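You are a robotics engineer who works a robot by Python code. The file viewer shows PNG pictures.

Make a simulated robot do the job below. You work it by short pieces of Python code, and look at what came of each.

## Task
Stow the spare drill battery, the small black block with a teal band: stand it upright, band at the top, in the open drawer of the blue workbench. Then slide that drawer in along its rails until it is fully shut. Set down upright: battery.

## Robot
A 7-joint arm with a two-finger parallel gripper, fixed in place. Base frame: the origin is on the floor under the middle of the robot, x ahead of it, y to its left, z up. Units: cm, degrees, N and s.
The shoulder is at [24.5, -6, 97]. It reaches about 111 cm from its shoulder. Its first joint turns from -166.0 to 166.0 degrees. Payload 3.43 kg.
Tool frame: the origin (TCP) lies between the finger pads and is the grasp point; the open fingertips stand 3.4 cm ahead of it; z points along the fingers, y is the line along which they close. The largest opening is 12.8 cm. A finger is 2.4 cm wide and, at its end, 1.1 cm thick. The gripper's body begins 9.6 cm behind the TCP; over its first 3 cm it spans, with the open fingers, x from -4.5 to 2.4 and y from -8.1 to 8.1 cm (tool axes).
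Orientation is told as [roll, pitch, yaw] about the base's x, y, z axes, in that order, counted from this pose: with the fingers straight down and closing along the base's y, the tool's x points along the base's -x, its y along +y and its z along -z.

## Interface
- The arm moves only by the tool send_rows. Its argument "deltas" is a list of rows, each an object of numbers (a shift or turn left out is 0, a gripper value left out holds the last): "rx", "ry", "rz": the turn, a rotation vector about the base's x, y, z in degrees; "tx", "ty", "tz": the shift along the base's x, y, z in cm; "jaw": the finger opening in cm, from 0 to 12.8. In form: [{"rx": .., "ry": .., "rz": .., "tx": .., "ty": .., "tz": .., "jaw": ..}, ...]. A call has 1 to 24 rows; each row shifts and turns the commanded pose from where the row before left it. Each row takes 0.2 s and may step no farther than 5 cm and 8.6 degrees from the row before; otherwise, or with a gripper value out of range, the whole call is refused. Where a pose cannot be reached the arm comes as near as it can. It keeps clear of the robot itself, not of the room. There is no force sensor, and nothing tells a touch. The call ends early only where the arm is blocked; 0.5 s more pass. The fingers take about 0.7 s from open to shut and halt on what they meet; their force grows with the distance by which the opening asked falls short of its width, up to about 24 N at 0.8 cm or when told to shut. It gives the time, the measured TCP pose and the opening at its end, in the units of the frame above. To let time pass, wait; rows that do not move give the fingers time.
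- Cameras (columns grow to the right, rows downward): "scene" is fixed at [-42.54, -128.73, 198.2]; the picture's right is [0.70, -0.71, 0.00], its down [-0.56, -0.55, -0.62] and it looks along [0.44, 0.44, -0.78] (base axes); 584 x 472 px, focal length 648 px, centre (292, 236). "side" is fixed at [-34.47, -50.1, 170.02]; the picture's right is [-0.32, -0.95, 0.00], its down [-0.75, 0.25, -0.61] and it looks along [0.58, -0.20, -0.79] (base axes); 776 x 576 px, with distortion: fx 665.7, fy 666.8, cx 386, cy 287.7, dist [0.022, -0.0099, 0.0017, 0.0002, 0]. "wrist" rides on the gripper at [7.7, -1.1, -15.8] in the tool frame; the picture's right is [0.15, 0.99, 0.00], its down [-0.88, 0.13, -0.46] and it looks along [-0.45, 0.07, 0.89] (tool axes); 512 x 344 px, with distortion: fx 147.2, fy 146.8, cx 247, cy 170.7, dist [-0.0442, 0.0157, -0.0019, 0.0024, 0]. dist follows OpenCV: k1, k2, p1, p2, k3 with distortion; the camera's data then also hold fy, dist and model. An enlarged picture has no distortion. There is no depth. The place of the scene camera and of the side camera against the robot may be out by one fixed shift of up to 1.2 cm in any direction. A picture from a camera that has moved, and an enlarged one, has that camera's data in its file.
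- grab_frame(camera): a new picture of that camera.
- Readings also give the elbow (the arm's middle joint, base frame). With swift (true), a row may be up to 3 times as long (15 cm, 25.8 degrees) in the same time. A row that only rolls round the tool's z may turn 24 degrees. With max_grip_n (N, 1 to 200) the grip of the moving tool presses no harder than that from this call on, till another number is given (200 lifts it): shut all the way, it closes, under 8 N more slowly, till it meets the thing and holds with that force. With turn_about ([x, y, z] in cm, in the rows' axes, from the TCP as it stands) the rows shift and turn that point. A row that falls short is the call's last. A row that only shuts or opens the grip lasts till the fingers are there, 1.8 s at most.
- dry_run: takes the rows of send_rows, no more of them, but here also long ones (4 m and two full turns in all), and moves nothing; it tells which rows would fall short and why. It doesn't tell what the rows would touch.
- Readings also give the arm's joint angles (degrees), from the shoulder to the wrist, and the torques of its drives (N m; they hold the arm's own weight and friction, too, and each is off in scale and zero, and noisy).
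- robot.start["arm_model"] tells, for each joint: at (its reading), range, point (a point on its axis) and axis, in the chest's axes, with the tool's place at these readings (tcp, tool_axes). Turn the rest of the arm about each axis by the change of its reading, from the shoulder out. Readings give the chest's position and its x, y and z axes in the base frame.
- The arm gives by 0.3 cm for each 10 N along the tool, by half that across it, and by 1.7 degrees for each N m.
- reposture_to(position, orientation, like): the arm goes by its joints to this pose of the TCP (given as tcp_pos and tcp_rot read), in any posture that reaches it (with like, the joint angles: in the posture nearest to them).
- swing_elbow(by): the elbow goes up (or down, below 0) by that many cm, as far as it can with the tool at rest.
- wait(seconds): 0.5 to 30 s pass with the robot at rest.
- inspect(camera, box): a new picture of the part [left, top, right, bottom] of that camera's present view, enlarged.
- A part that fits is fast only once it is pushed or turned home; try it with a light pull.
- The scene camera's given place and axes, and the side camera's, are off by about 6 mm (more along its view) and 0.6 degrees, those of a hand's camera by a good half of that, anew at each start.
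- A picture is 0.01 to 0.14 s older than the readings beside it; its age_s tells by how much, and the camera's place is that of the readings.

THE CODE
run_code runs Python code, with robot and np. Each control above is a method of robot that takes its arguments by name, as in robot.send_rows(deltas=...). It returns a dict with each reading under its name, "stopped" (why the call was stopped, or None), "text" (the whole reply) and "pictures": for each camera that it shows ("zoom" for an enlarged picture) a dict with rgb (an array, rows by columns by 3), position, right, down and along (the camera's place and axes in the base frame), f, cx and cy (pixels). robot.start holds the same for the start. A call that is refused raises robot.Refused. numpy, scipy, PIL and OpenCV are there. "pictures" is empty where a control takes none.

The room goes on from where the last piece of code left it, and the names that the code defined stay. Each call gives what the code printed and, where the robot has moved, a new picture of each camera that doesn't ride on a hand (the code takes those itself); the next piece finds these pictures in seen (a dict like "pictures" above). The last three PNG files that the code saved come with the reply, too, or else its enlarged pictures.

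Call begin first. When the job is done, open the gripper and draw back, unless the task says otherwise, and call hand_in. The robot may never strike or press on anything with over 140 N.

Request:
begin()

```text
The code runs in /workdir/runs/start0.
t: 0.0
tcp_pos: [-9.15, -53.74, 112.78]
tcp_rot: [-0.1, 0.0, 0.1]
opening: 12.79
joint angles: [126.8, 19.3, -2.2, 77.9, -11.4, 83.0, -117.6]
joint torques: [-0.51, -25.24, -1.06, -11.43, 0.15, -0.01, -0.37]
elbow: [13.16, -21.2, 138.68]
chest position: [25.76, 0.01, 96.73]
chest axes: [[0.9999, 0.0001, -0.0135], [-0.0001, 1.0, 0.0001], [0.0135, -0.0001, 0.9999]]
at 0 s; pictures: scene, side
```

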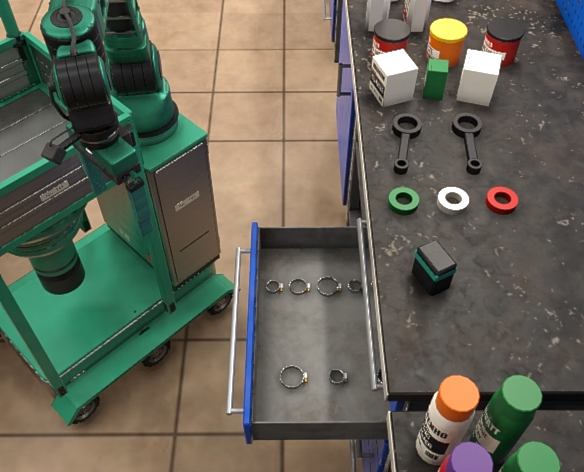

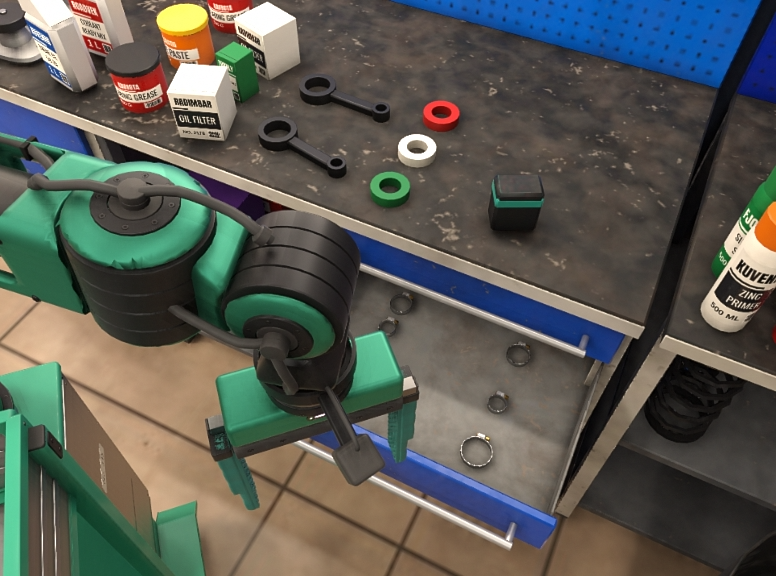

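```python
s=robot.start
for k,v in s.items():
    if k!='pictures': print(k, v)
for k,p in s['pictures'].items():
    print(k,{a:b for a,b in p.items() if a!='rgb'})
from PIL import Image
w=robot.grab_frame(camera='wrist')
print({a:b for a,b in w['pictures']['wrist'].items() if a!='rgb'})
Image.fromarray(w['pictures']['wrist']['rgb']).resize((1024,688),Image.LANCZOS).save('w.png')
z=robot.inspect(camera='scene',box=[390,220,480,310]); Image.fromarray(z['pictures']['zoom']['rgb']).save('z1.png')
print({a:b for a,b in z['pictures']['zoom'].items() if a!='rgb'},z['pictures']['zoom']['rgb'].shape)
z2=robot.inspect(camera='side',box=[460,150,580,250]); Image.fromarray(z2['pictures']['zoom']['rgb']).save('z2.png')
print({a:b for a,b in z2['pictures']['zoom'].items() if a!='rgb'},z2['pictures']['zoom']['rgb'].shape)
```

```text
stopped None
text t: 0.0
tcp_pos: [-9.15, -53.74, 112.78]
tcp_rot: [-0.1, 0.0, 0.1]
opening: 12.79
joint angles: [126.8, 19.3, -2.2, 77.9, -11.4, 83.0, -117.6]
joint torques: [-0.51, -25.24, -1.06, -11.43, 0.15, -0.01, -0.37]
elbow: [13.16, -21.2, 138.68]
chest position: [25.76, 0.01, 96.73]
chest axes: [[0.9999, 0.0001, -0.0135], [-0.0001, 1.0, 0.0001], [0.0135, -0.0001, 0.9999]]
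t 0.0
tcp_pos [-9.15, -53.74, 112.78]
tcp_rot [-0.1, 0.0, 0.1]
opening 12.79
joint angles [126.8, 19.3, -2.2, 77.9, -11.4, 83.0, -117.6]
joint torques [-0.51, -25.24, -1.06, -11.43, 0.15, -0.01, -0.37]
elbow [13.16, -21.2, 138.68]
chest position [25.76, 0.01, 96.73]
chest axes [[0.9999, 0.0001, -0.0135], [-0.0001, 1.0, 0.0001], [0.0135, -0.0001, 0.9999]]
arm_model {'at': [126.78, 19.27, -2.21, 77.94, -11.38, 83.05, -117.57], 'range': [[-164.0, 164.0], [-84.0, 118.0], [-147.0, 147.0], [2.0, 147.0], [-84.0, 84.0], [-115.0, 115.0], [-172.0, 172.0]], 'point': [[-1.11, -6.0, -14.65], [-1.32, -5.99, 0.34], [-4.19, -9.61, 13.22], [-13.35, -21.07, 41.85], [-33.48, -46.04, 41.7], [-37.41, -53.63, 40.56], [-37.23, -53.64, 33.57]], 'axis': [[0.0135, -0.0001, -0.9999], [0.8008, -0.5988, 0.0109], [-0.2104, -0.2643, 0.9412], [0.7786, -0.6276, -0.0022], [0.0822, 0.1054, -0.991], [0.886, -0.463, 0.0242], [0.0264, -0.0019, -0.9997]], 'slides': [False, False, False, False, False, False, False], 'tcp': [-36.75, -53.67, 15.47], 'tool_axes': [[-0.9997, 0.0003, -0.0264], [0.0003, 1.0, -0.0019], [0.0264, -0.0019, -0.9997]]}
scene {'position': array([ -42.54, -128.73,  198.2 ]), 'right': array([ 0.7027, -0.7115,  0.    ]), 'down': array([-0.5575, -0.5506, -0.6213]), 'along': array([ 0.442 ,  0.4366, -0.7836]), 'f': 648.4, 'cx': 292.0, 'cy': 236.0, 'age_s': 0.07}
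wrist {'position': array([-17.06, -54.94, 128.38]), 'right': array([-0.145 ,  0.9894, -0.0014]), 'down': array([0.8807, 0.1297, 0.4557]), 'along': array([ 0.451 ,  0.065 , -0.8902]), 'f': 147.2, 'cx': 247.0, 'cy': 170.7, 'fy': 146.8, 'dist': array([-0.0442,  0.0157, -0.0019,  0.0024,  0.    ]), 'model': 'radial', 'age_s': 0.046}
side {'position': array([-34.47, -50.1 , 170.02]), 'right': array([-0.322 , -0.9467,  0.    ]), 'down': array([-0.7485,  0.2546, -0.6123]), 'along': array([ 0.5797, -0.1972, -0.7906]), 'f': 665.7, 'cx': 386.0, 'cy': 287.7, 'fy': 666.8, 'dist': array([ 0.022 , -0.0099,  0.0017,  0.0002,  0.    ]), 'model': 'radial', 'age_s': 0.107}
{'position': array([-17.06, -54.94, 128.38]), 'right': array([-0.145 ,  0.9894, -0.0014]), 'down': array([0.8807, 0.1297, 0.4557]), 'along': array([ 0.451 ,  0.065 , -0.8902]), 'f': 147.2, 'cx': 247.0, 'cy': 170.7, 'fy': 146.8, 'dist': array([-0.0442,  0.0157, -0.0019,  0.0024,  0.    ]), 'model': 'radial', 'age_s': 0.046}
{'position': array([ -42.54, -128.73,  198.2 ]), 'right': array([ 0.7027, -0.7115,  0.    ]), 'down': array([-0.5575, -0.5506, -0.6213]), 'along': array([ 0.442 ,  0.4366, -0.7836]), 'f': 3400.5, 'cx': -458.0, 'cy': 83.9, 'age_s': 0.07} (472, 584, 3)
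{'position': array([-34.47, -50.1 , 170.02]), 'right': array([-0.322 , -0.9467,  0.    ]), 'down': array([-0.7485,  0.2546, -0.6123]), 'along': array([ 0.5797, -0.1972, -0.7906]), 'f': 3849.9, 'cx': -385.9, 'cy': 794.9, 'age_s': 0.107} (577, 776, 3)
at 0 s; pictures: w.png, z1.png, z2.png
```

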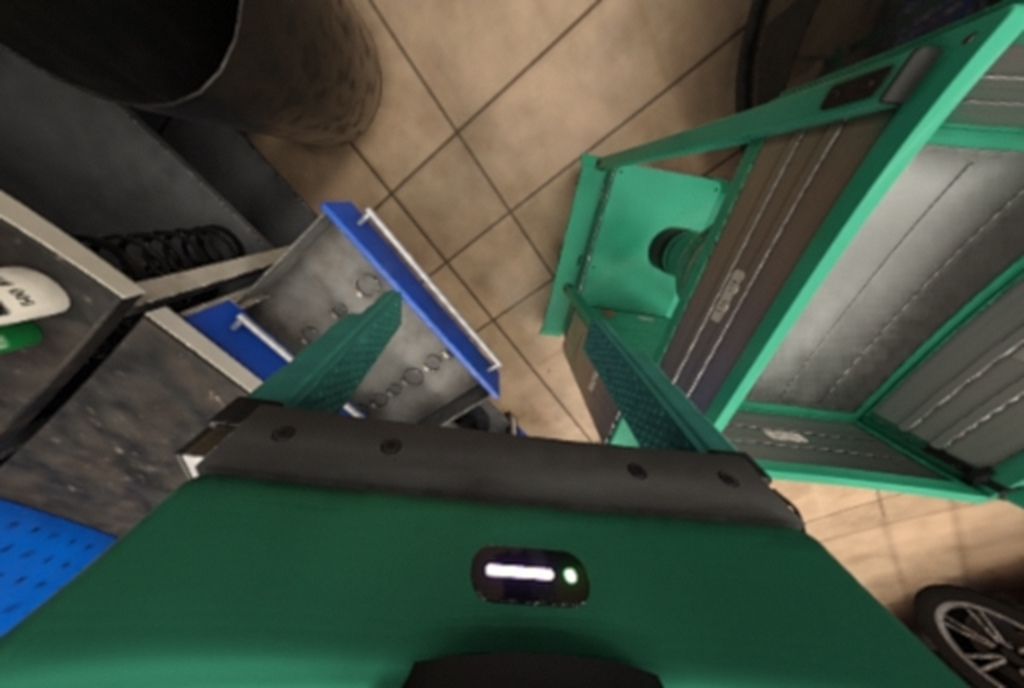

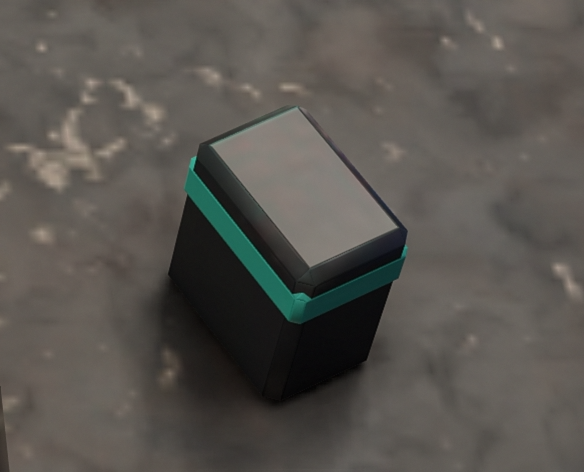

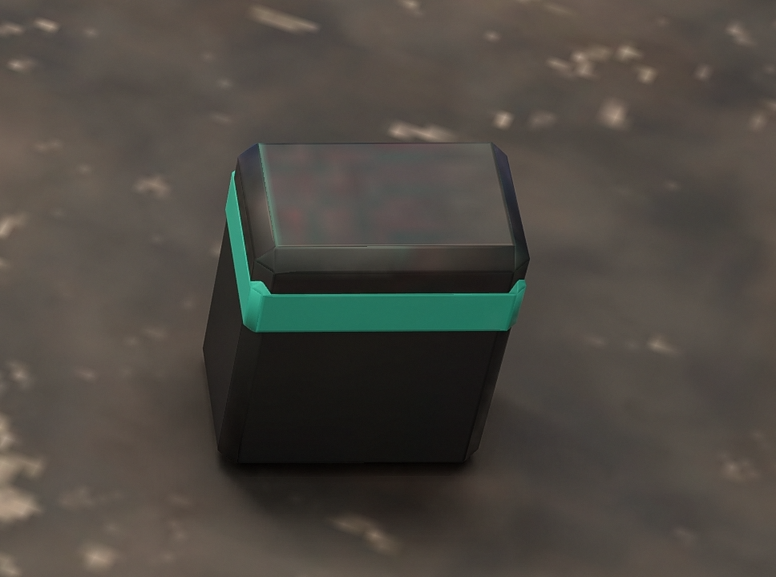

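```python
import cv2
from scipy.spatial.transform import Rotation as Rot
np.set_printoptions(precision=2,suppress=True)
def ray(p,u,v):
    if 'dist' in p and p.get('dist') is not None:
        K=np.array([[p['f'],0,p['cx']],[0,p.get('fy',p['f']),p['cy']],[0,0,1.]])
        x,y=cv2.undistortPoints(np.array([[[u,v]]],float),K,np.array(p['dist'],float)).ravel()
    else:
        x=(u-p['cx'])/p['f']; y=(v-p['cy'])/p.get('fy',p['f'])
    d=x*np.array(p['right'])+y*np.array(p['down'])+np.array(p['along'])
    return np.array(p['position'],float),d/np.linalg.norm(d)
def proj(p,X):
    X=np.array(X,float)-p['position']
    c=np.array([X@p['right'],X@p['down'],X@p['along']])
    if 'dist' in p and p.get('dist') is not None:
        K=np.array([[p['f'],0,p['cx']],[0,p.get('fy',p['f']),p['cy']],[0,0,1.]])
        return cv2.projectPoints(c[None],np.zeros(3),np.zeros(3),K,np.array(p['dist'],float))[0].ravel()
    return np.array([p['cx']+p['f']*c[0]/c[2],p['cy']+p.get('fy',p['f'])*c[1]/c[2]])
def tri(*obs):
    A=np.zeros((3,3));b=np.zeros(3);R=[]
    for p,u,v in obs:
        o,d=ray(p,u,v);M=np.eye(3)-np.outer(d,d);A+=M;b+=M@o;R.append((o,M))
    X=np.linalg.solve(A,b)
    return X,[round(float(np.linalg.norm(M@(X-o))),2) for o,M in R]
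def onz(p,u,v,z):
    o,d=ray(p,u,v);return o+d*(z-o[2])/d[2]
def zoom(cam,box,name=None):
    p=robot.inspect(camera=cam,box=box)['pictures']['zoom']
    if name: Image.fromarray(p['rgb']).save(name)
    return p
A=z['pictures']['zoom'];B=z2['pictures']['zoom']
# top face corners
for a,b in [((211,146),(276,245)),((298,108),(260,144)),((399,229),(492,143)),((310,268),(513,245))]:
    print(tri((A,*a),(B,*b)))
print('bottom',tri((A,264,398),(B,466,463)))
C=zoom('scene',[210,200,420,460],'c.png')
D=zoom('side',[330,240,670,570],'d.png')
print(C['rgb'].shape,D['rgb'].shape)
```

```text
(array([ 31.32, -91.72,  96.02]), [0.48, 0.48])
(array([ 35.09, -92.96,  96.05]), [0.48, 0.48])
(array([ 33.08, -99.1 ,  96.06]), [0.46, 0.46])
(array([ 29.3 , -97.83,  96.04]), [0.43, 0.43])
bottom (array([ 28.84, -97.79,  87.78]), [0.44, 0.44])
(472, 584, 3) (577, 776, 3)
at 0 s; pictures: c.png, d.png
```

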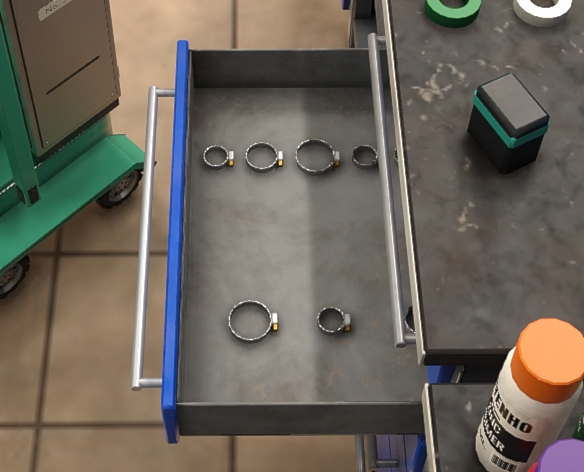

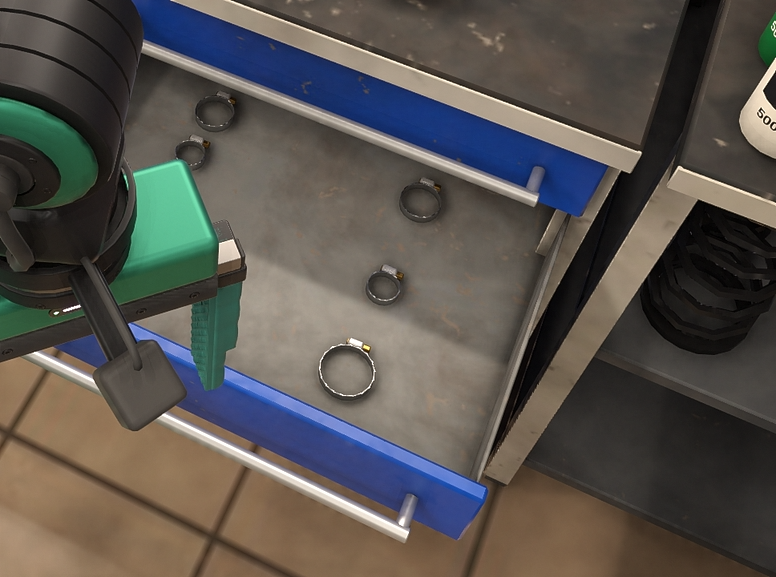

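```python
for n,a,b in [('big clamp',(250,319),(347,370)),('small clamp',(331,319),(384,285)),('handle end',(137,388),(405,537)),('upper handle end',(401,346),(534,201)),('front top corner out',(163,412),(479,504)),('front top corner in',(175,410),(487,488)),('front bottom out',(168,442),(459,540)),('bench corner top',(424,350),(640,152)),('handle post root',(161,383),(412,497))]:
    print(n,tri((C,*a),(D,*b)))
```

```text
big clamp (array([  6.31, -80.83,  60.24]), [0.44, 0.44])
small clamp (array([ 13.6 , -88.22,  60.39]), [0.51, 0.51])
handle end (array([-10.82, -78.57,  63.16]), [0.33, 0.33])
upper handle end (array([  10.72, -100.34,   75.03]), [0.46, 0.46])
front top corner out (array([-11.57, -84.56,  67.8 ]), [0.5, 0.5])
front top corner in (array([-10.67, -85.61,  68.53]), [0.44, 0.44])
front bottom out (array([-11.6 , -84.51,  58.2 ]), [0.36, 0.36])
bench corner top (array([   6.66, -105.06,   86.99]), [0.24, 0.24])
handle post root (array([ -8.3 , -80.43,  63.99]), [0.59, 0.59])
at 0 s; pictures: none, as the robot has not moved
```

```python
S=s['pictures']['scene'];SD=s['pictures']['side']
a=onz(C,137,388,63.3);b=onz(C,154,88,63.3);print('handle',a,b,np.degrees(np.arctan2(*(b-a)[[1,0]])),np.linalg.norm(b-a))
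a=onz(C,169,411,68.3);b=onz(C,183,42,68.3);print('front',a,b,np.degrees(np.arctan2(*(b-a)[[1,0]])),np.linalg.norm(b-a))
a=onz(C,401,346,75);b=onz(C,372,35,75);print('upper handle',a,b,np.degrees(np.arctan2(*(b-a)[[1,0]])),np.linalg.norm(b-a))
a=onz(SD,641,324,87.3);b=onz(SD,0,82,87.3);print('bench edge',a,b,np.degrees(np.arctan2(*(b-a)[[1,0]])),np.linalg.norm(b-a))
E=zoom('side',[540,310,660,420],'e.png')
F=zoom('scene',[330,350,430,460],'f.png')
G=zoom('scene',[230,200,390,290],'g.png')
```

```text
handle [-11.2  -78.65  63.3 ] [ 20.86 -46.63  63.3 ] 44.97140664626271 45.30830000409138
front [-11.63 -85.16  68.3 ] [ 27.02 -46.51  68.3 ] 45.000720297033645 54.65757510689006
upper handle [  10.24 -100.41   75.  ] [ 42.39 -68.19  75.  ] 45.06234454112509 45.517600950726475
bench edge [   7.34 -104.82   87.3 ] [102.18 -13.01  87.3 ] 44.06990912807503 131.99801021467204
at 0 s; pictures: e.png, f.png, g.png
```

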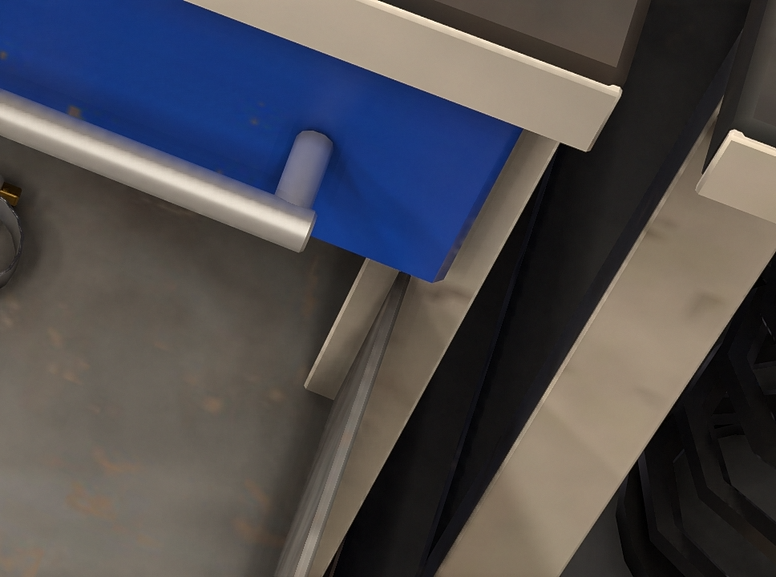

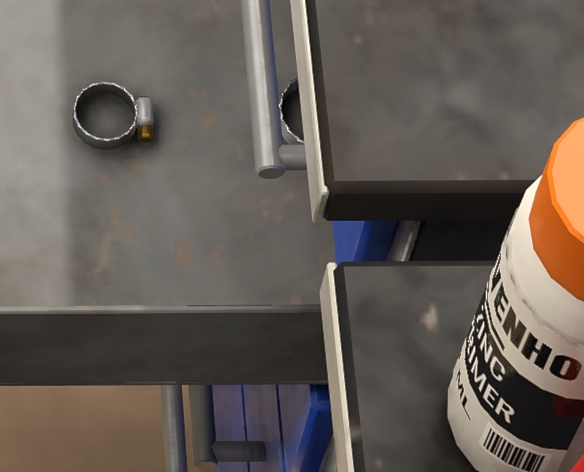

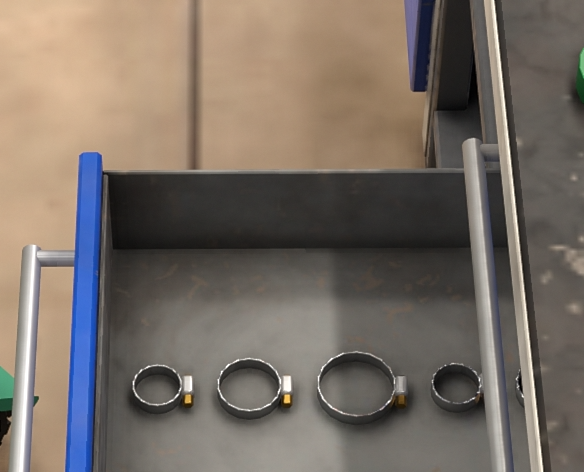

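```python
U=np.array([1,1,0])/2**.5; N=np.array([1,-1,0])/2**.5; Z=np.array([0,0,1.])
def bw(a,d,z): return a*U+d*N+z*Z
def wb(p): return np.array([p@U,p@N,p[2]])
def ond(p,u,v,d):
    o,r=ray(p,u,v);return o+r*(d-o@N)/(r@N)
print('upper front bottom',wb(ond(E,432,281,82.2)))
print('far wall bottom/top', wb(onz(G,112,248,59.5)), wb(onz(G,105,174,67.3)))
for uv in [(157,386),(249,386),(356,385),(456,384)]: print(wb(onz(G,*uv,60.3)))
R0=np.diag([-1.,1,-1])
def Rof(rpy): return Rot.from_euler('xyz',rpy,degrees=True).as_matrix()@R0
def RH(h,t): return Rof([0,-t,h])
def rpy(R): return Rot.from_matrix(R@R0.T).as_euler('xyz',degrees=True)
cur={'p':np.array(s['tcp_pos']),'R':Rof(s['tcp_rot']),'r':s}
def row(p0,Ra,p1,Rb):
    rv=Rot.from_matrix(Rb@Ra.T).as_rotvec(degrees=True);d=p1-p0
    return dict(tx=float(d[0]),ty=float(d[1]),tz=float(d[2]),rx=float(rv[0]),ry=float(rv[1]),rz=float(rv[2]))
def dry(*poses):
    p,R=cur['p'],cur['R'];rows=[]
    for q,Q in poses:
        rows.append(row(p,R,np.array(q,float),Q));p,R=np.array(q,float),Q
    r=robot.dry_run(deltas=rows);return r
bat=np.array([32.2,-95.4,93.0])
for t in (15,20,25,30):
    R=RH(-108.3,t)
    r=dry((bat-12*R[:,2],R),(bat,R),(bat+6*Z,R),(bw(-41,62,100),RH(-45,t)),(bw(-41,64,65.5),RH(-45,t)))
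    print(t,r['text'])
```

```text
upper front bottom [-67.63  82.2   70.72]
far wall bottom/top [-15.3   53.17  59.5 ] [-14.61  52.95  67.3 ]
[-28.09  56.66  60.3 ]
[-28.13  63.11  60.3 ]
[-28.09  70.61  60.3 ]
[-28.05  77.62  60.3 ]
15 would fall short: row 1, 3 (row 1: the arm is stretched; short by 0.7 cm and 1.0 degrees; another posture of the arm reaches the last pose)
20 every row is in reach
25 every row is in reach
30 every row is in reach
at 0 s; pictures: scene, side
```

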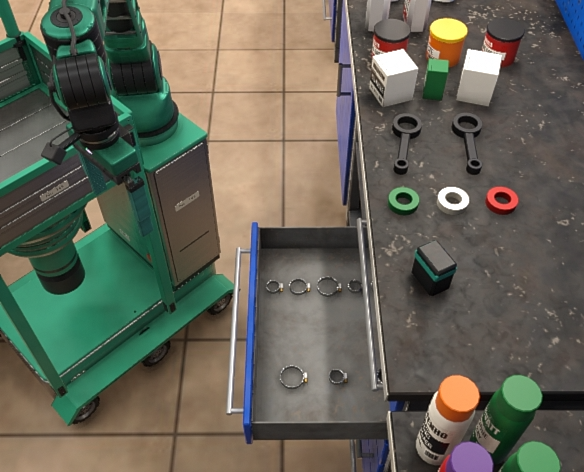

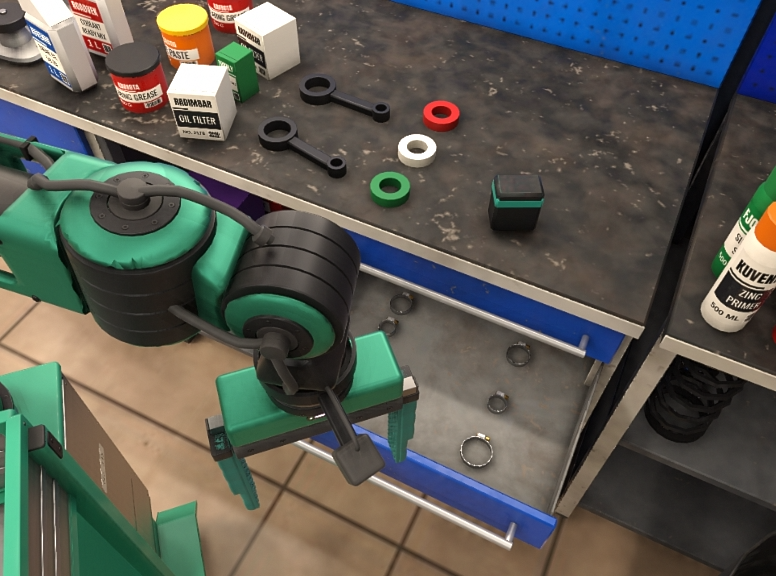

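```python
def upd(r):
    cur['r']=r
    return r
def meas(): 
    r=cur['r'];return np.array(r['tcp_pos']),Rof(r['tcp_rot'])
def show(r):
    print('t',r['t'],'stopped',r['stopped'],'pos',r['tcp_pos'],'bench',wb(np.array(r['tcp_pos'])),'rot',r['tcp_rot'],'open',r['opening']);print('  q',r['joint angles'],'tau',r['joint torques'],'elbow',r['elbow'])
def go(p,R=None,v=2.5,w=5,jaw=None,quiet=False,ease=True,**kw):
    p=np.array(p,float);R=cur['R'] if R is None else R
    d=p-cur['p'];rv=Rot.from_matrix(R@cur['R'].T).as_rotvec(degrees=True)
    n=max(1,int(np.ceil(max(np.linalg.norm(d)/v,np.linalg.norm(rv)/w))))
    ws=np.ones(n)
    if ease and n>=3:
        ws=np.r_[.33,.67,np.ones(n-2),.67,.33]
    ws=ws/ws.sum()
    rows=[dict(tx=float(d[0]*k),ty=float(d[1]*k),tz=float(d[2]*k),rx=float(rv[0]*k),ry=float(rv[1]*k),rz=float(rv[2]*k)) for k in ws]
    if jaw is not None: rows[0]['jaw']=jaw
    for i in range(0,len(rows),24):
        r=upd(robot.send_rows(deltas=rows[i:i+24],**kw))
        if r['stopped']:
            print('STOPPED',r['text']);cur['p'],cur['R']=meas();return r
    cur['p'],cur['R']=p,R
    if not quiet: show(r);print('  err',meas()[0]-p, Rot.from_matrix(meas()[1]@R.T).as_rotvec(degrees=True))
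    return r
def wrist(name='w.png',k=2):
    p=robot.grab_frame(camera='wrist')['pictures']['wrist']
    Image.fromarray(p['rgb']).resize((512*k,344*k),Image.LANCZOS).save(name);return p
r=go(bw(-41,58,98),RH(-45,25))
print(r['text'])
W1=wrist()
```

```text
t 4.0 stopped None pos [12.02, -69.93, 97.82] bench [-40.95  57.95  97.82] rot [-0.1, -25.0, -45.1] open 12.79
  q [138.9, 29.8, 37.9, 93.7, -7.2, 49.7, -55.4] tau [0.08, -27.3, 3.08, -11.29, -0.78, -0.26, -0.32] elbow [6.86, -24.87, 134.82]
  err [-0.    0.07 -0.18] [-0.06  0.06 -0.14]
t: 4.0
tcp_pos: [12.02, -69.93, 97.82]
tcp_rot: [-0.1, -25.0, -45.1]
opening: 12.79
joint angles: [138.9, 29.8, 37.9, 93.7, -7.2, 49.7, -55.4]
joint torques: [0.08, -27.3, 3.08, -11.29, -0.78, -0.26, -0.32]
elbow: [6.86, -24.87, 134.82]
joints allow a turn about the tool's z of: [250.0, -130.0]
chest position: [25.72, 0.01, 96.73]
chest axes: [[0.9999, 0.0001, -0.0135], [-0.0001, 1.0, 0.0], [0.0135, 0.0, 0.9999]]
at 4 s; pictures: scene, side, w.png
```

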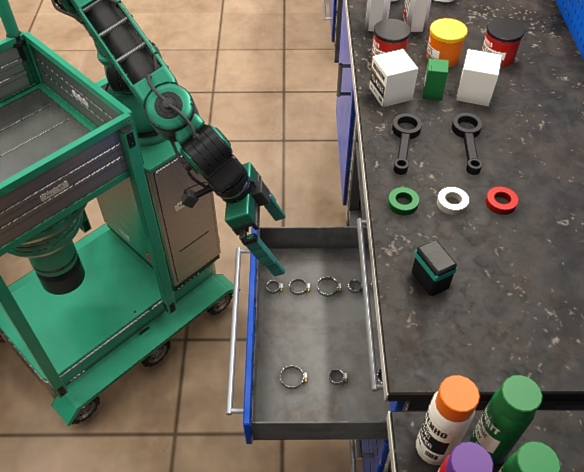

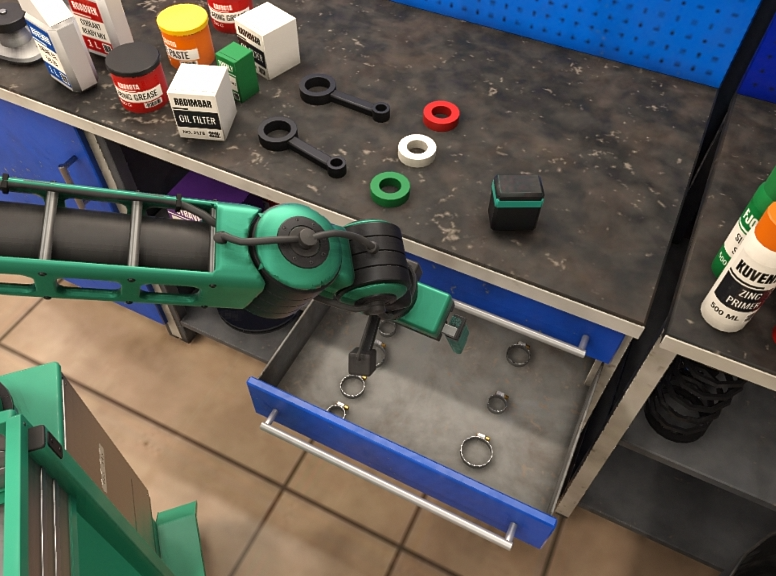

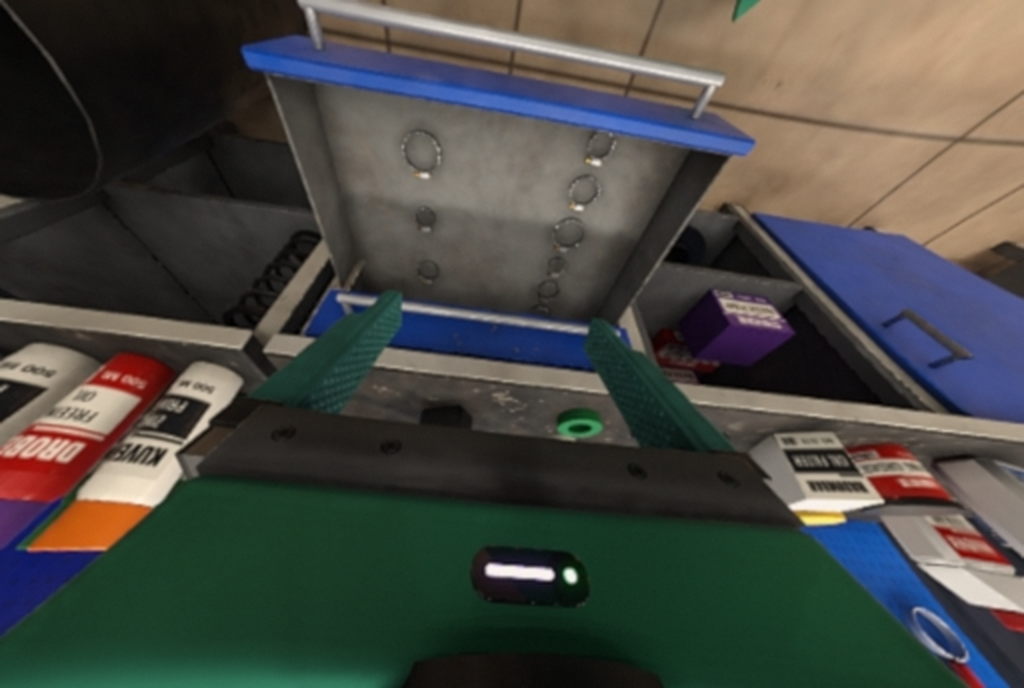

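```python
from PIL import ImageDraw
def mark(p,pts,name,col=(255,0,0),k=1):
    im=Image.fromarray(p['rgb']).resize((p['rgb'].shape[1]*k,p['rgb'].shape[0]*k),Image.LANCZOS);d=ImageDraw.Draw(im)
    for X in pts:
        u,v=proj(p,X);u=(u+.5)*k-.5;v=(v+.5)*k-.5;d.ellipse([u-2,v-2,u+2,v+2],outline=col)
    im.save(name)
def tips(op=None):
    P,R=meas();op=cur['r']['opening'] if op is None else op
    return [P+R@np.array([x,sg*(op/2+y),3.4]) for sg in(-1,1) for x in(-1.2,1.2) for y in(0,1.1)]
H=zoom('scene',[225,180,320,285]);mark(H,tips(),'h.png')
I=zoom('side',[410,290,490,370]);mark(I,tips(),'i.png')
J1=zoom('wrist',[110,0,390,190],'j.png')
print(J1['rgb'].shape)
```

```text
(346, 512, 3)
at 4 s; pictures: h.png, i.png, j.png
```

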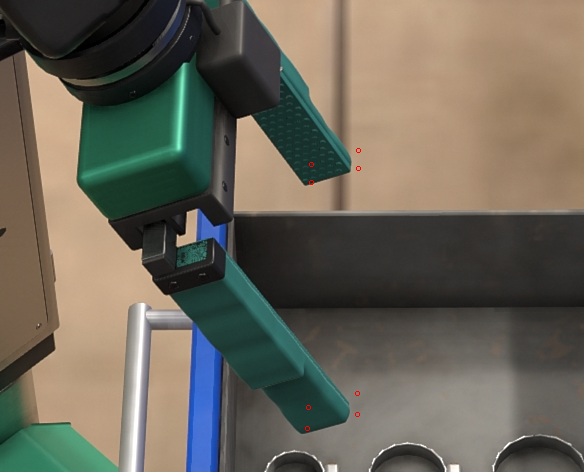

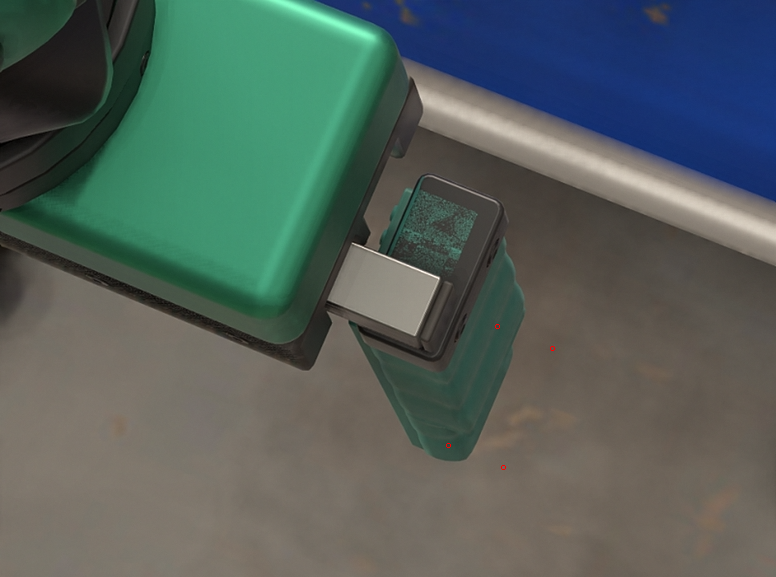

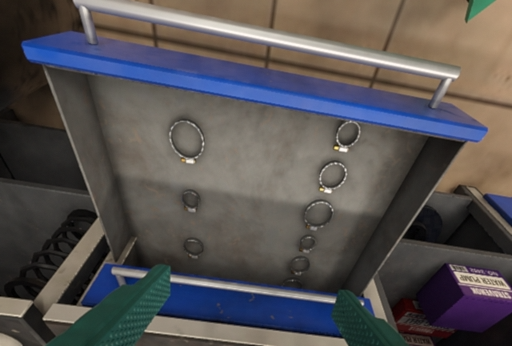

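```python
Rg=RH(-108.3,25)
pre=bat-14*Rg[:,2]
print(dry((np.array([22,-76,108.]),RH(-80,25)),(pre,Rg))['text'])
go([22,-76,108.],RH(-80,25))
W2=wrist('w2.png'); 
def zat(cam,X,hw,hh,name=None):
    p=robot.grab_frame(camera=cam)['pictures'][cam];u,v=proj(p,X);Hh,Ww=p['rgb'].shape[:2]
    u=min(max(u,hw),Ww-hw);v=min(max(v,hh),Hh-hh)
    return zoom(cam,[int(u-hw),int(v-hh),int(u+hw),int(v+hh)],name)
J2=zat('wrist',bat,45,30,'j2.png')
go(pre,Rg)
W3=wrist('w3.png');J3=zat('wrist',bat,60,40,'j3.png')
```

```text
every row is in reach
t 6.2 stopped None pos [21.85, -75.94, 107.96] bench [-38.25  69.15 107.96] rot [0.3, -25.0, -80.3] open 12.79
  q [122.3, 24.4, 40.8, 85.0, 18.1, 49.0, -23.7] tau [0.11, -25.46, 2.63, -11.26, -0.43, -0.66, -0.28] elbow [15.03, -25.95, 137.42]
  err [-0.15  0.06 -0.04] [ 0.05 -0.27 -0.17]
t 8.8 stopped None pos [33.96, -89.62, 105.8] bench [-39.36  87.38 105.8 ] rot [-0.2, -25.1, -108.4] open 12.79
  q [80.4, 47.4, 11.2, 41.8, 48.3, 60.5, -14.2] tau [-0.13, -39.46, -0.39, -11.57, -0.12, -0.7, -0.35] elbow [31.37, -41.82, 124.56]
  err [-0.1   0.16  0.11] [-0.04  0.2  -0.18]
at 9 s; pictures: scene, side, j2.png, w3.png, j3.png
```

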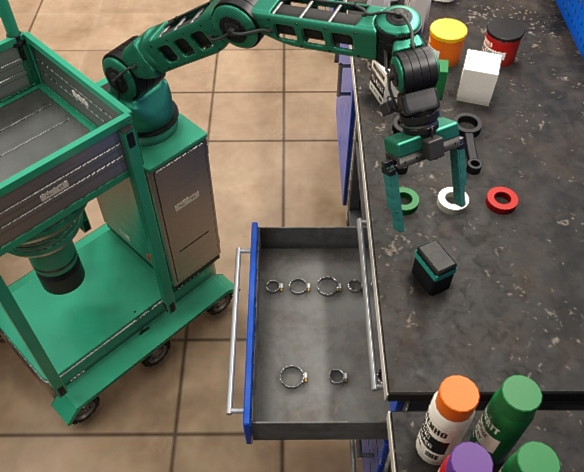

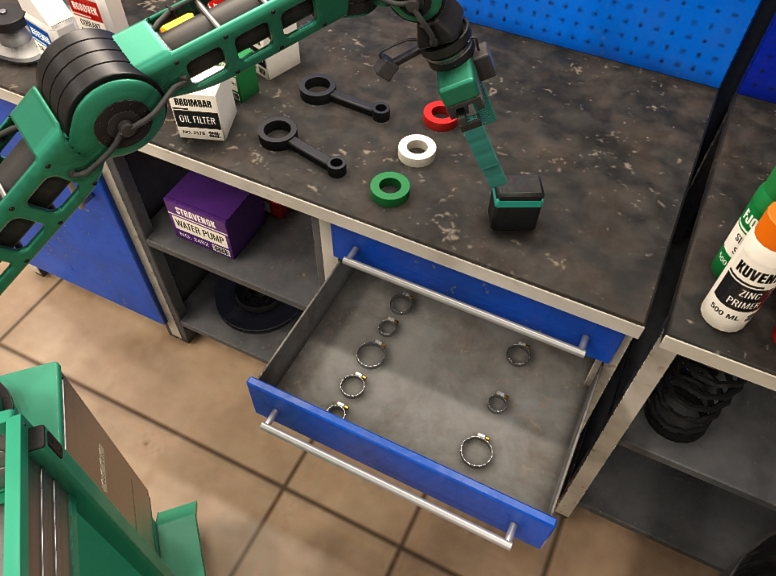

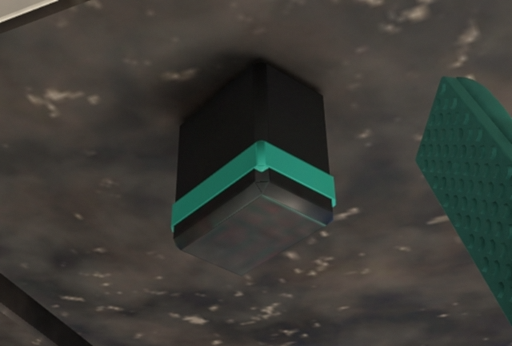

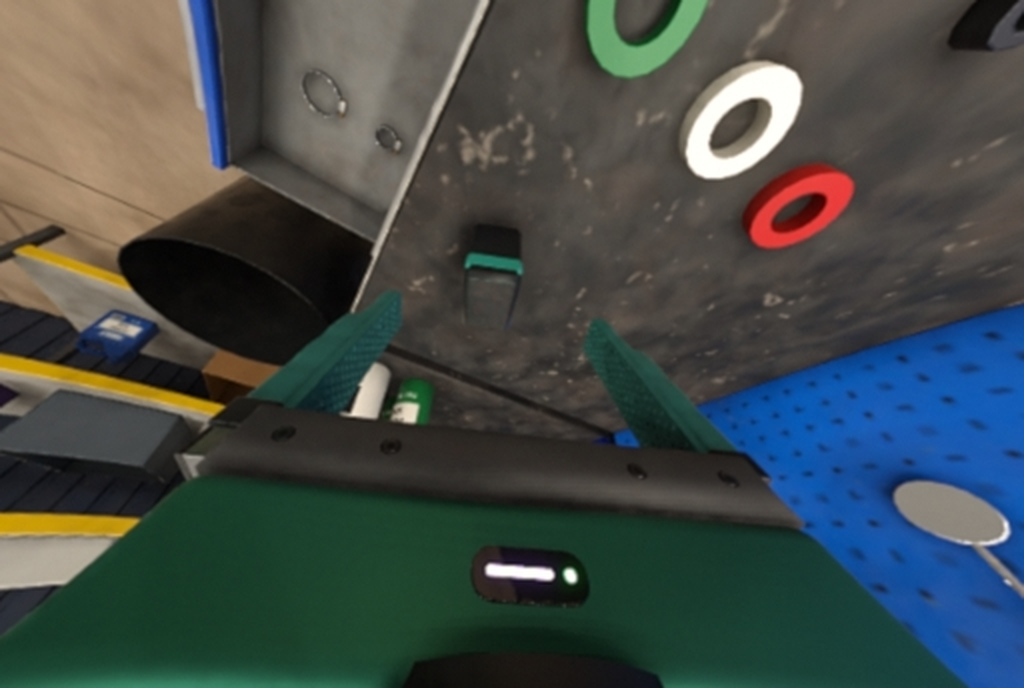

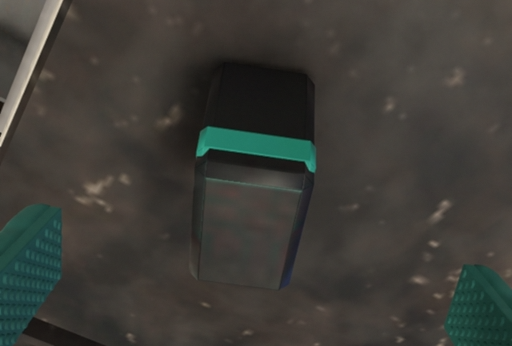

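```python
for a,b in [((262,195),(205,179)),((326,226),(301,192)),((245,276),(279,289)),((183,250),(199,279))]:
    print(tri((J2,*a),(J3,*b)), onz(J3,*b,96.0))
print('bottom',tri((J2,267,61),(J3,225,63)),tri((J2,318,92),(J3,307,73)))
H=zat('scene',cur['p']+3*Rg[:,2],55,45);mark(H,tips(),'h.png')
I=zat('side',cur['p']+3*Rg[:,2],60,60);mark(I,tips(),'i.png')
mark(J3,tips(),'j.png',k=2)
```

```text
(array([ 30.79, -91.93,  97.02]), [0.05, 0.05]) [ 30.42 -92.8   96.  ]
(array([ 34.58, -93.08,  97.1 ]), [0.04, 0.04]) [ 34.41 -94.07  96.  ]
(array([ 32.72, -98.88,  97.26]), [0.04, 0.04]) [  32.41 -100.41   96.  ]
(array([ 28.93, -97.88,  97.11]), [0.04, 0.04]) [ 28.43 -99.16  96.  ]
bottom (array([ 30.94, -91.51,  88.88]), [0.13, 0.13]) (array([ 34.68, -93.02,  88.44]), [0.0, 0.0])
at 9 s; pictures: h.png, i.png, j.png
```

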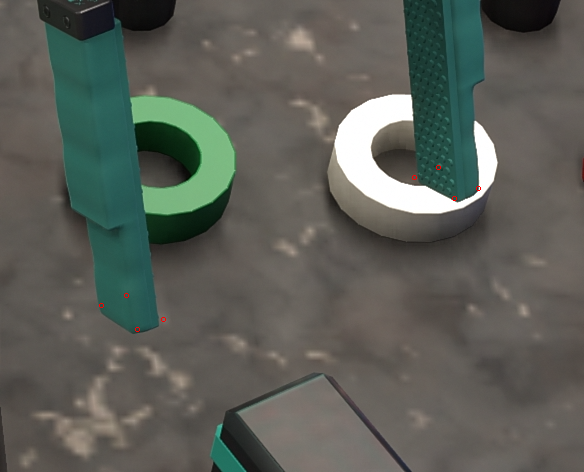

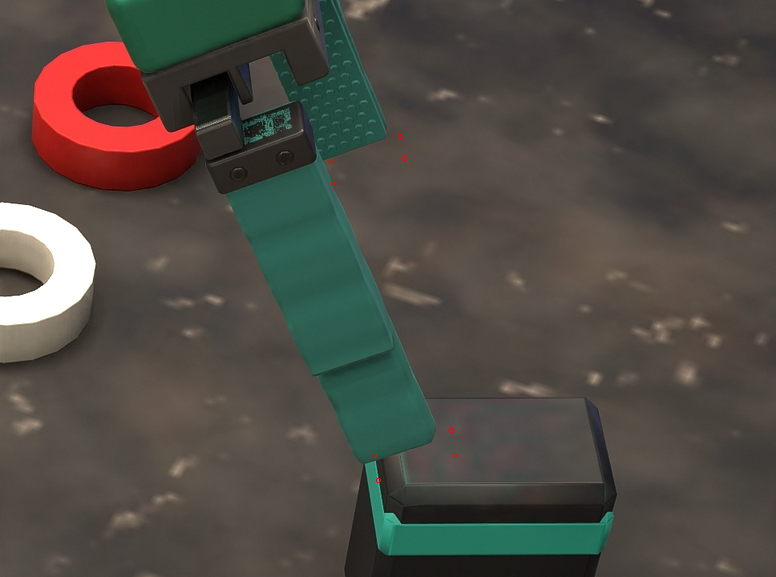

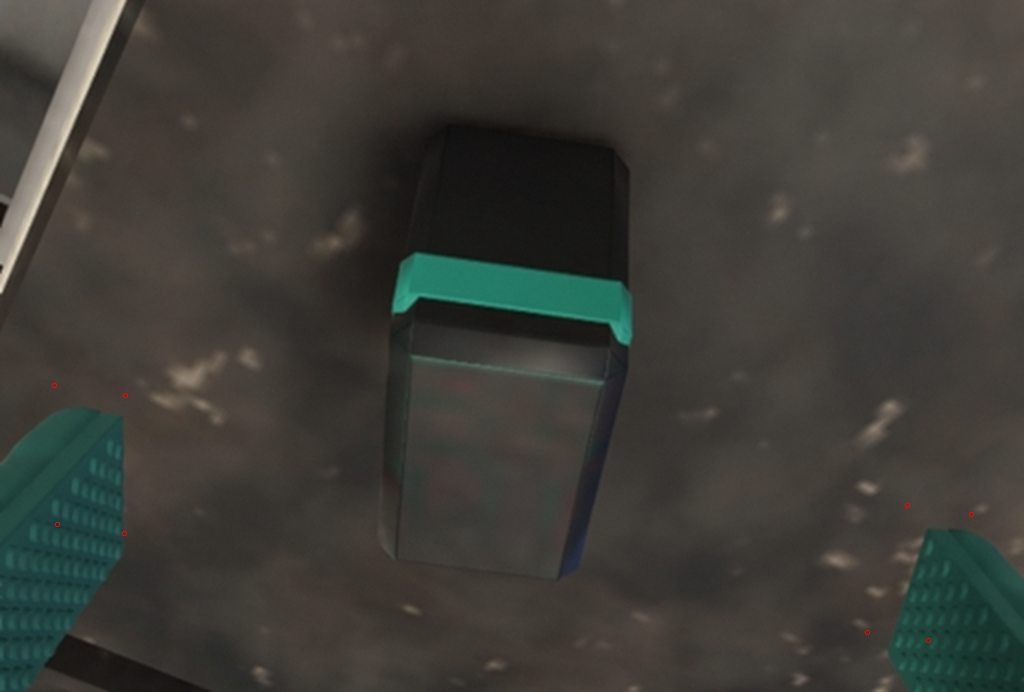

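```python
gp=np.array([31.9,-95.4,93.6])
go(gp-7*Rg[:,2],Rg,v=1.5,jaw=9.5)
go(gp,Rg,v=1.0)
W4=wrist('w4.png')
H=zat('scene',gp,55,45,'h.png')
I=zat('side',gp,70,55,'i.png')
```

```text
t 10.6 stopped None pos [32.79, -92.41, 99.82] bench [-42.16  88.53  99.82] rot [-0.3, -25.3, -108.4] open 9.51
  q [82.7, 52.5, 14.8, 40.3, 47.7, 55.9, -14.3] tau [-0.34, -40.45, -0.37, -11.35, -0.02, -0.64, -0.28] elbow [30.28, -44.07, 121.61]
  err [-0.04  0.18 -0.12] [-0.2   0.35 -0.23]
t 13.1 stopped None pos [31.76, -95.35, 93.51] bench [-44.96  89.88  93.51] rot [-0.3, -25.3, -108.4] open 9.51
  q [83.7, 58.7, 14.9, 37.2, 43.9, 53.2, -12.4] tau [-0.02, -42.62, 0.09, -10.84, 0.0, -0.7, -0.33] elbow [30.15, -46.65, 117.22]
  err [-0.14  0.05 -0.09] [-0.2   0.35 -0.23]
at 13 s; pictures: scene, side, w4.png, h.png, i.png
```

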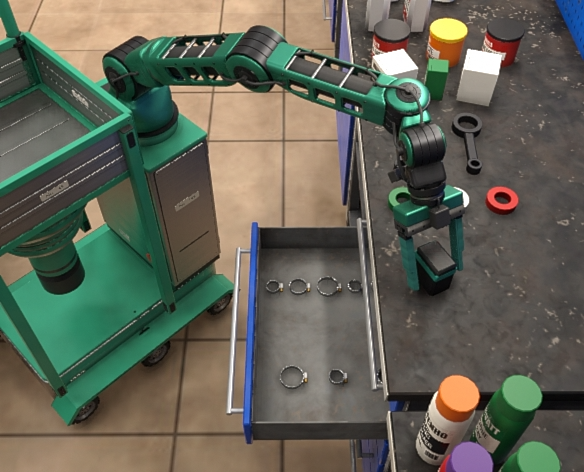

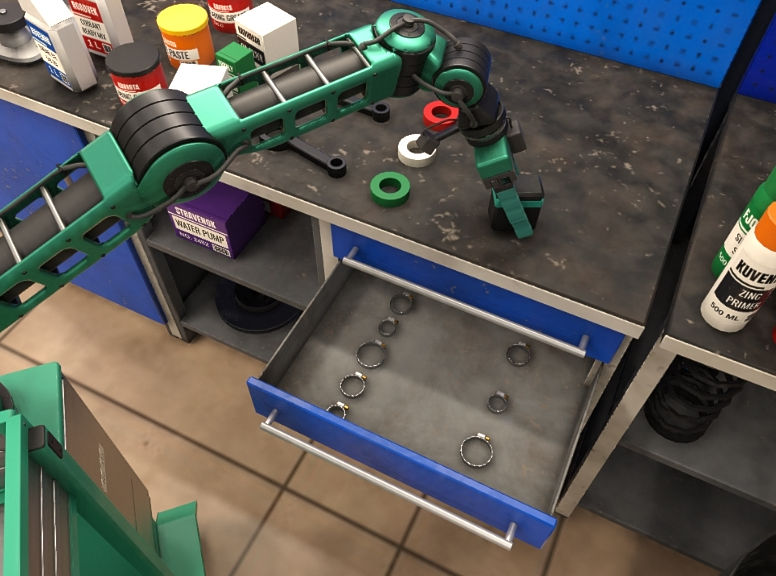

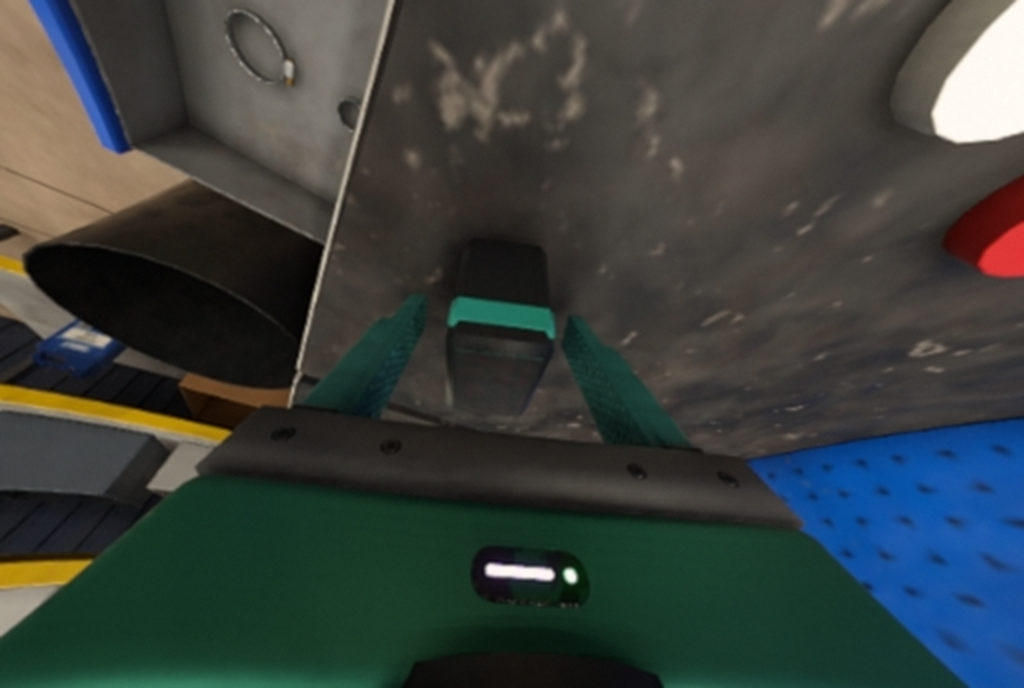

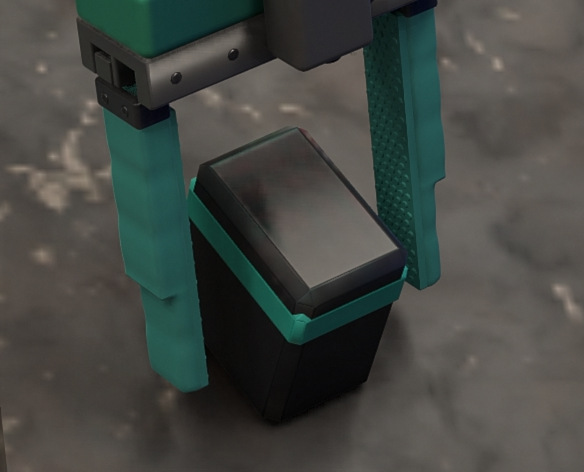

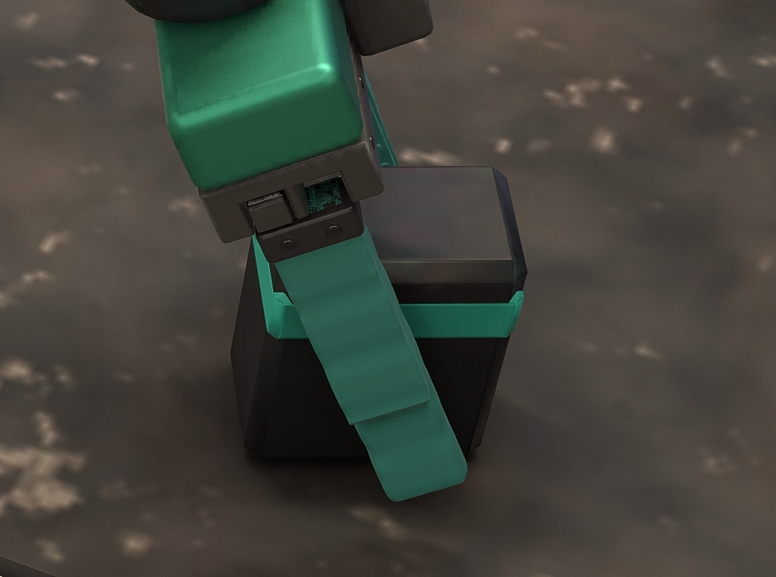

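```python
gp2=gp+0.25*Rg[:,1]
go(gp2,Rg,quiet=True)
r=upd(robot.send_rows(deltas=[{'jaw':6.2}]));show(r)
r=upd(robot.send_rows(deltas=[{'jaw':0},{},{}]));show(r)
grasp_meas=meas()
K0=zoom('wrist',[190,100,310,220],'k0.png')
go(gp2+3*Z,Rg,v=1.0)
K1=zoom('wrist',[190,100,310,220],'k1.png')
I=zat('side',gp,70,55,'i.png')
```

```text
t 14.4 stopped None pos [32.09, -95.57, 93.51] bench [-44.89  90.27  93.51] rot [-0.3, -25.3, -108.4] open 6.21
  q [83.1, 59.2, 14.1, 36.2, 43.8, 53.9, -12.3] tau [0.47, -42.66, -0.57, -11.16, -0.18, -0.57, -0.37] elbow [30.17, -47.07, 116.88]
t 15.8 stopped None pos [32.08, -95.57, 93.58] bench [-44.89  90.26  93.58] rot [0.1, -24.9, -108.5] open 5.0
  q [83.2, 59.4, 14.0, 35.6, 43.6, 54.6, -12.3] tau [0.04, -41.59, -0.83, -11.21, -0.13, -0.19, -0.4] elbow [30.55, -46.85, 116.92]
t 17.9 stopped None pos [32.01, -95.51, 96.57] bench [-44.9   90.17  96.57] rot [0.0, -24.9, -108.5] open 5.0
  q [81.6, 59.4, 9.0, 31.0, 42.1, 60.7, -11.9] tau [-0.15, -47.98, -1.75, -14.05, -0.11, -1.24, -0.35] elbow [31.36, -46.72, 116.56]
  err [-0.13 -0.03 -0.03] [ 0.09 -0.03 -0.2 ]
at 18 s; pictures: scene, side, k0.png, k1.png, i.png
```

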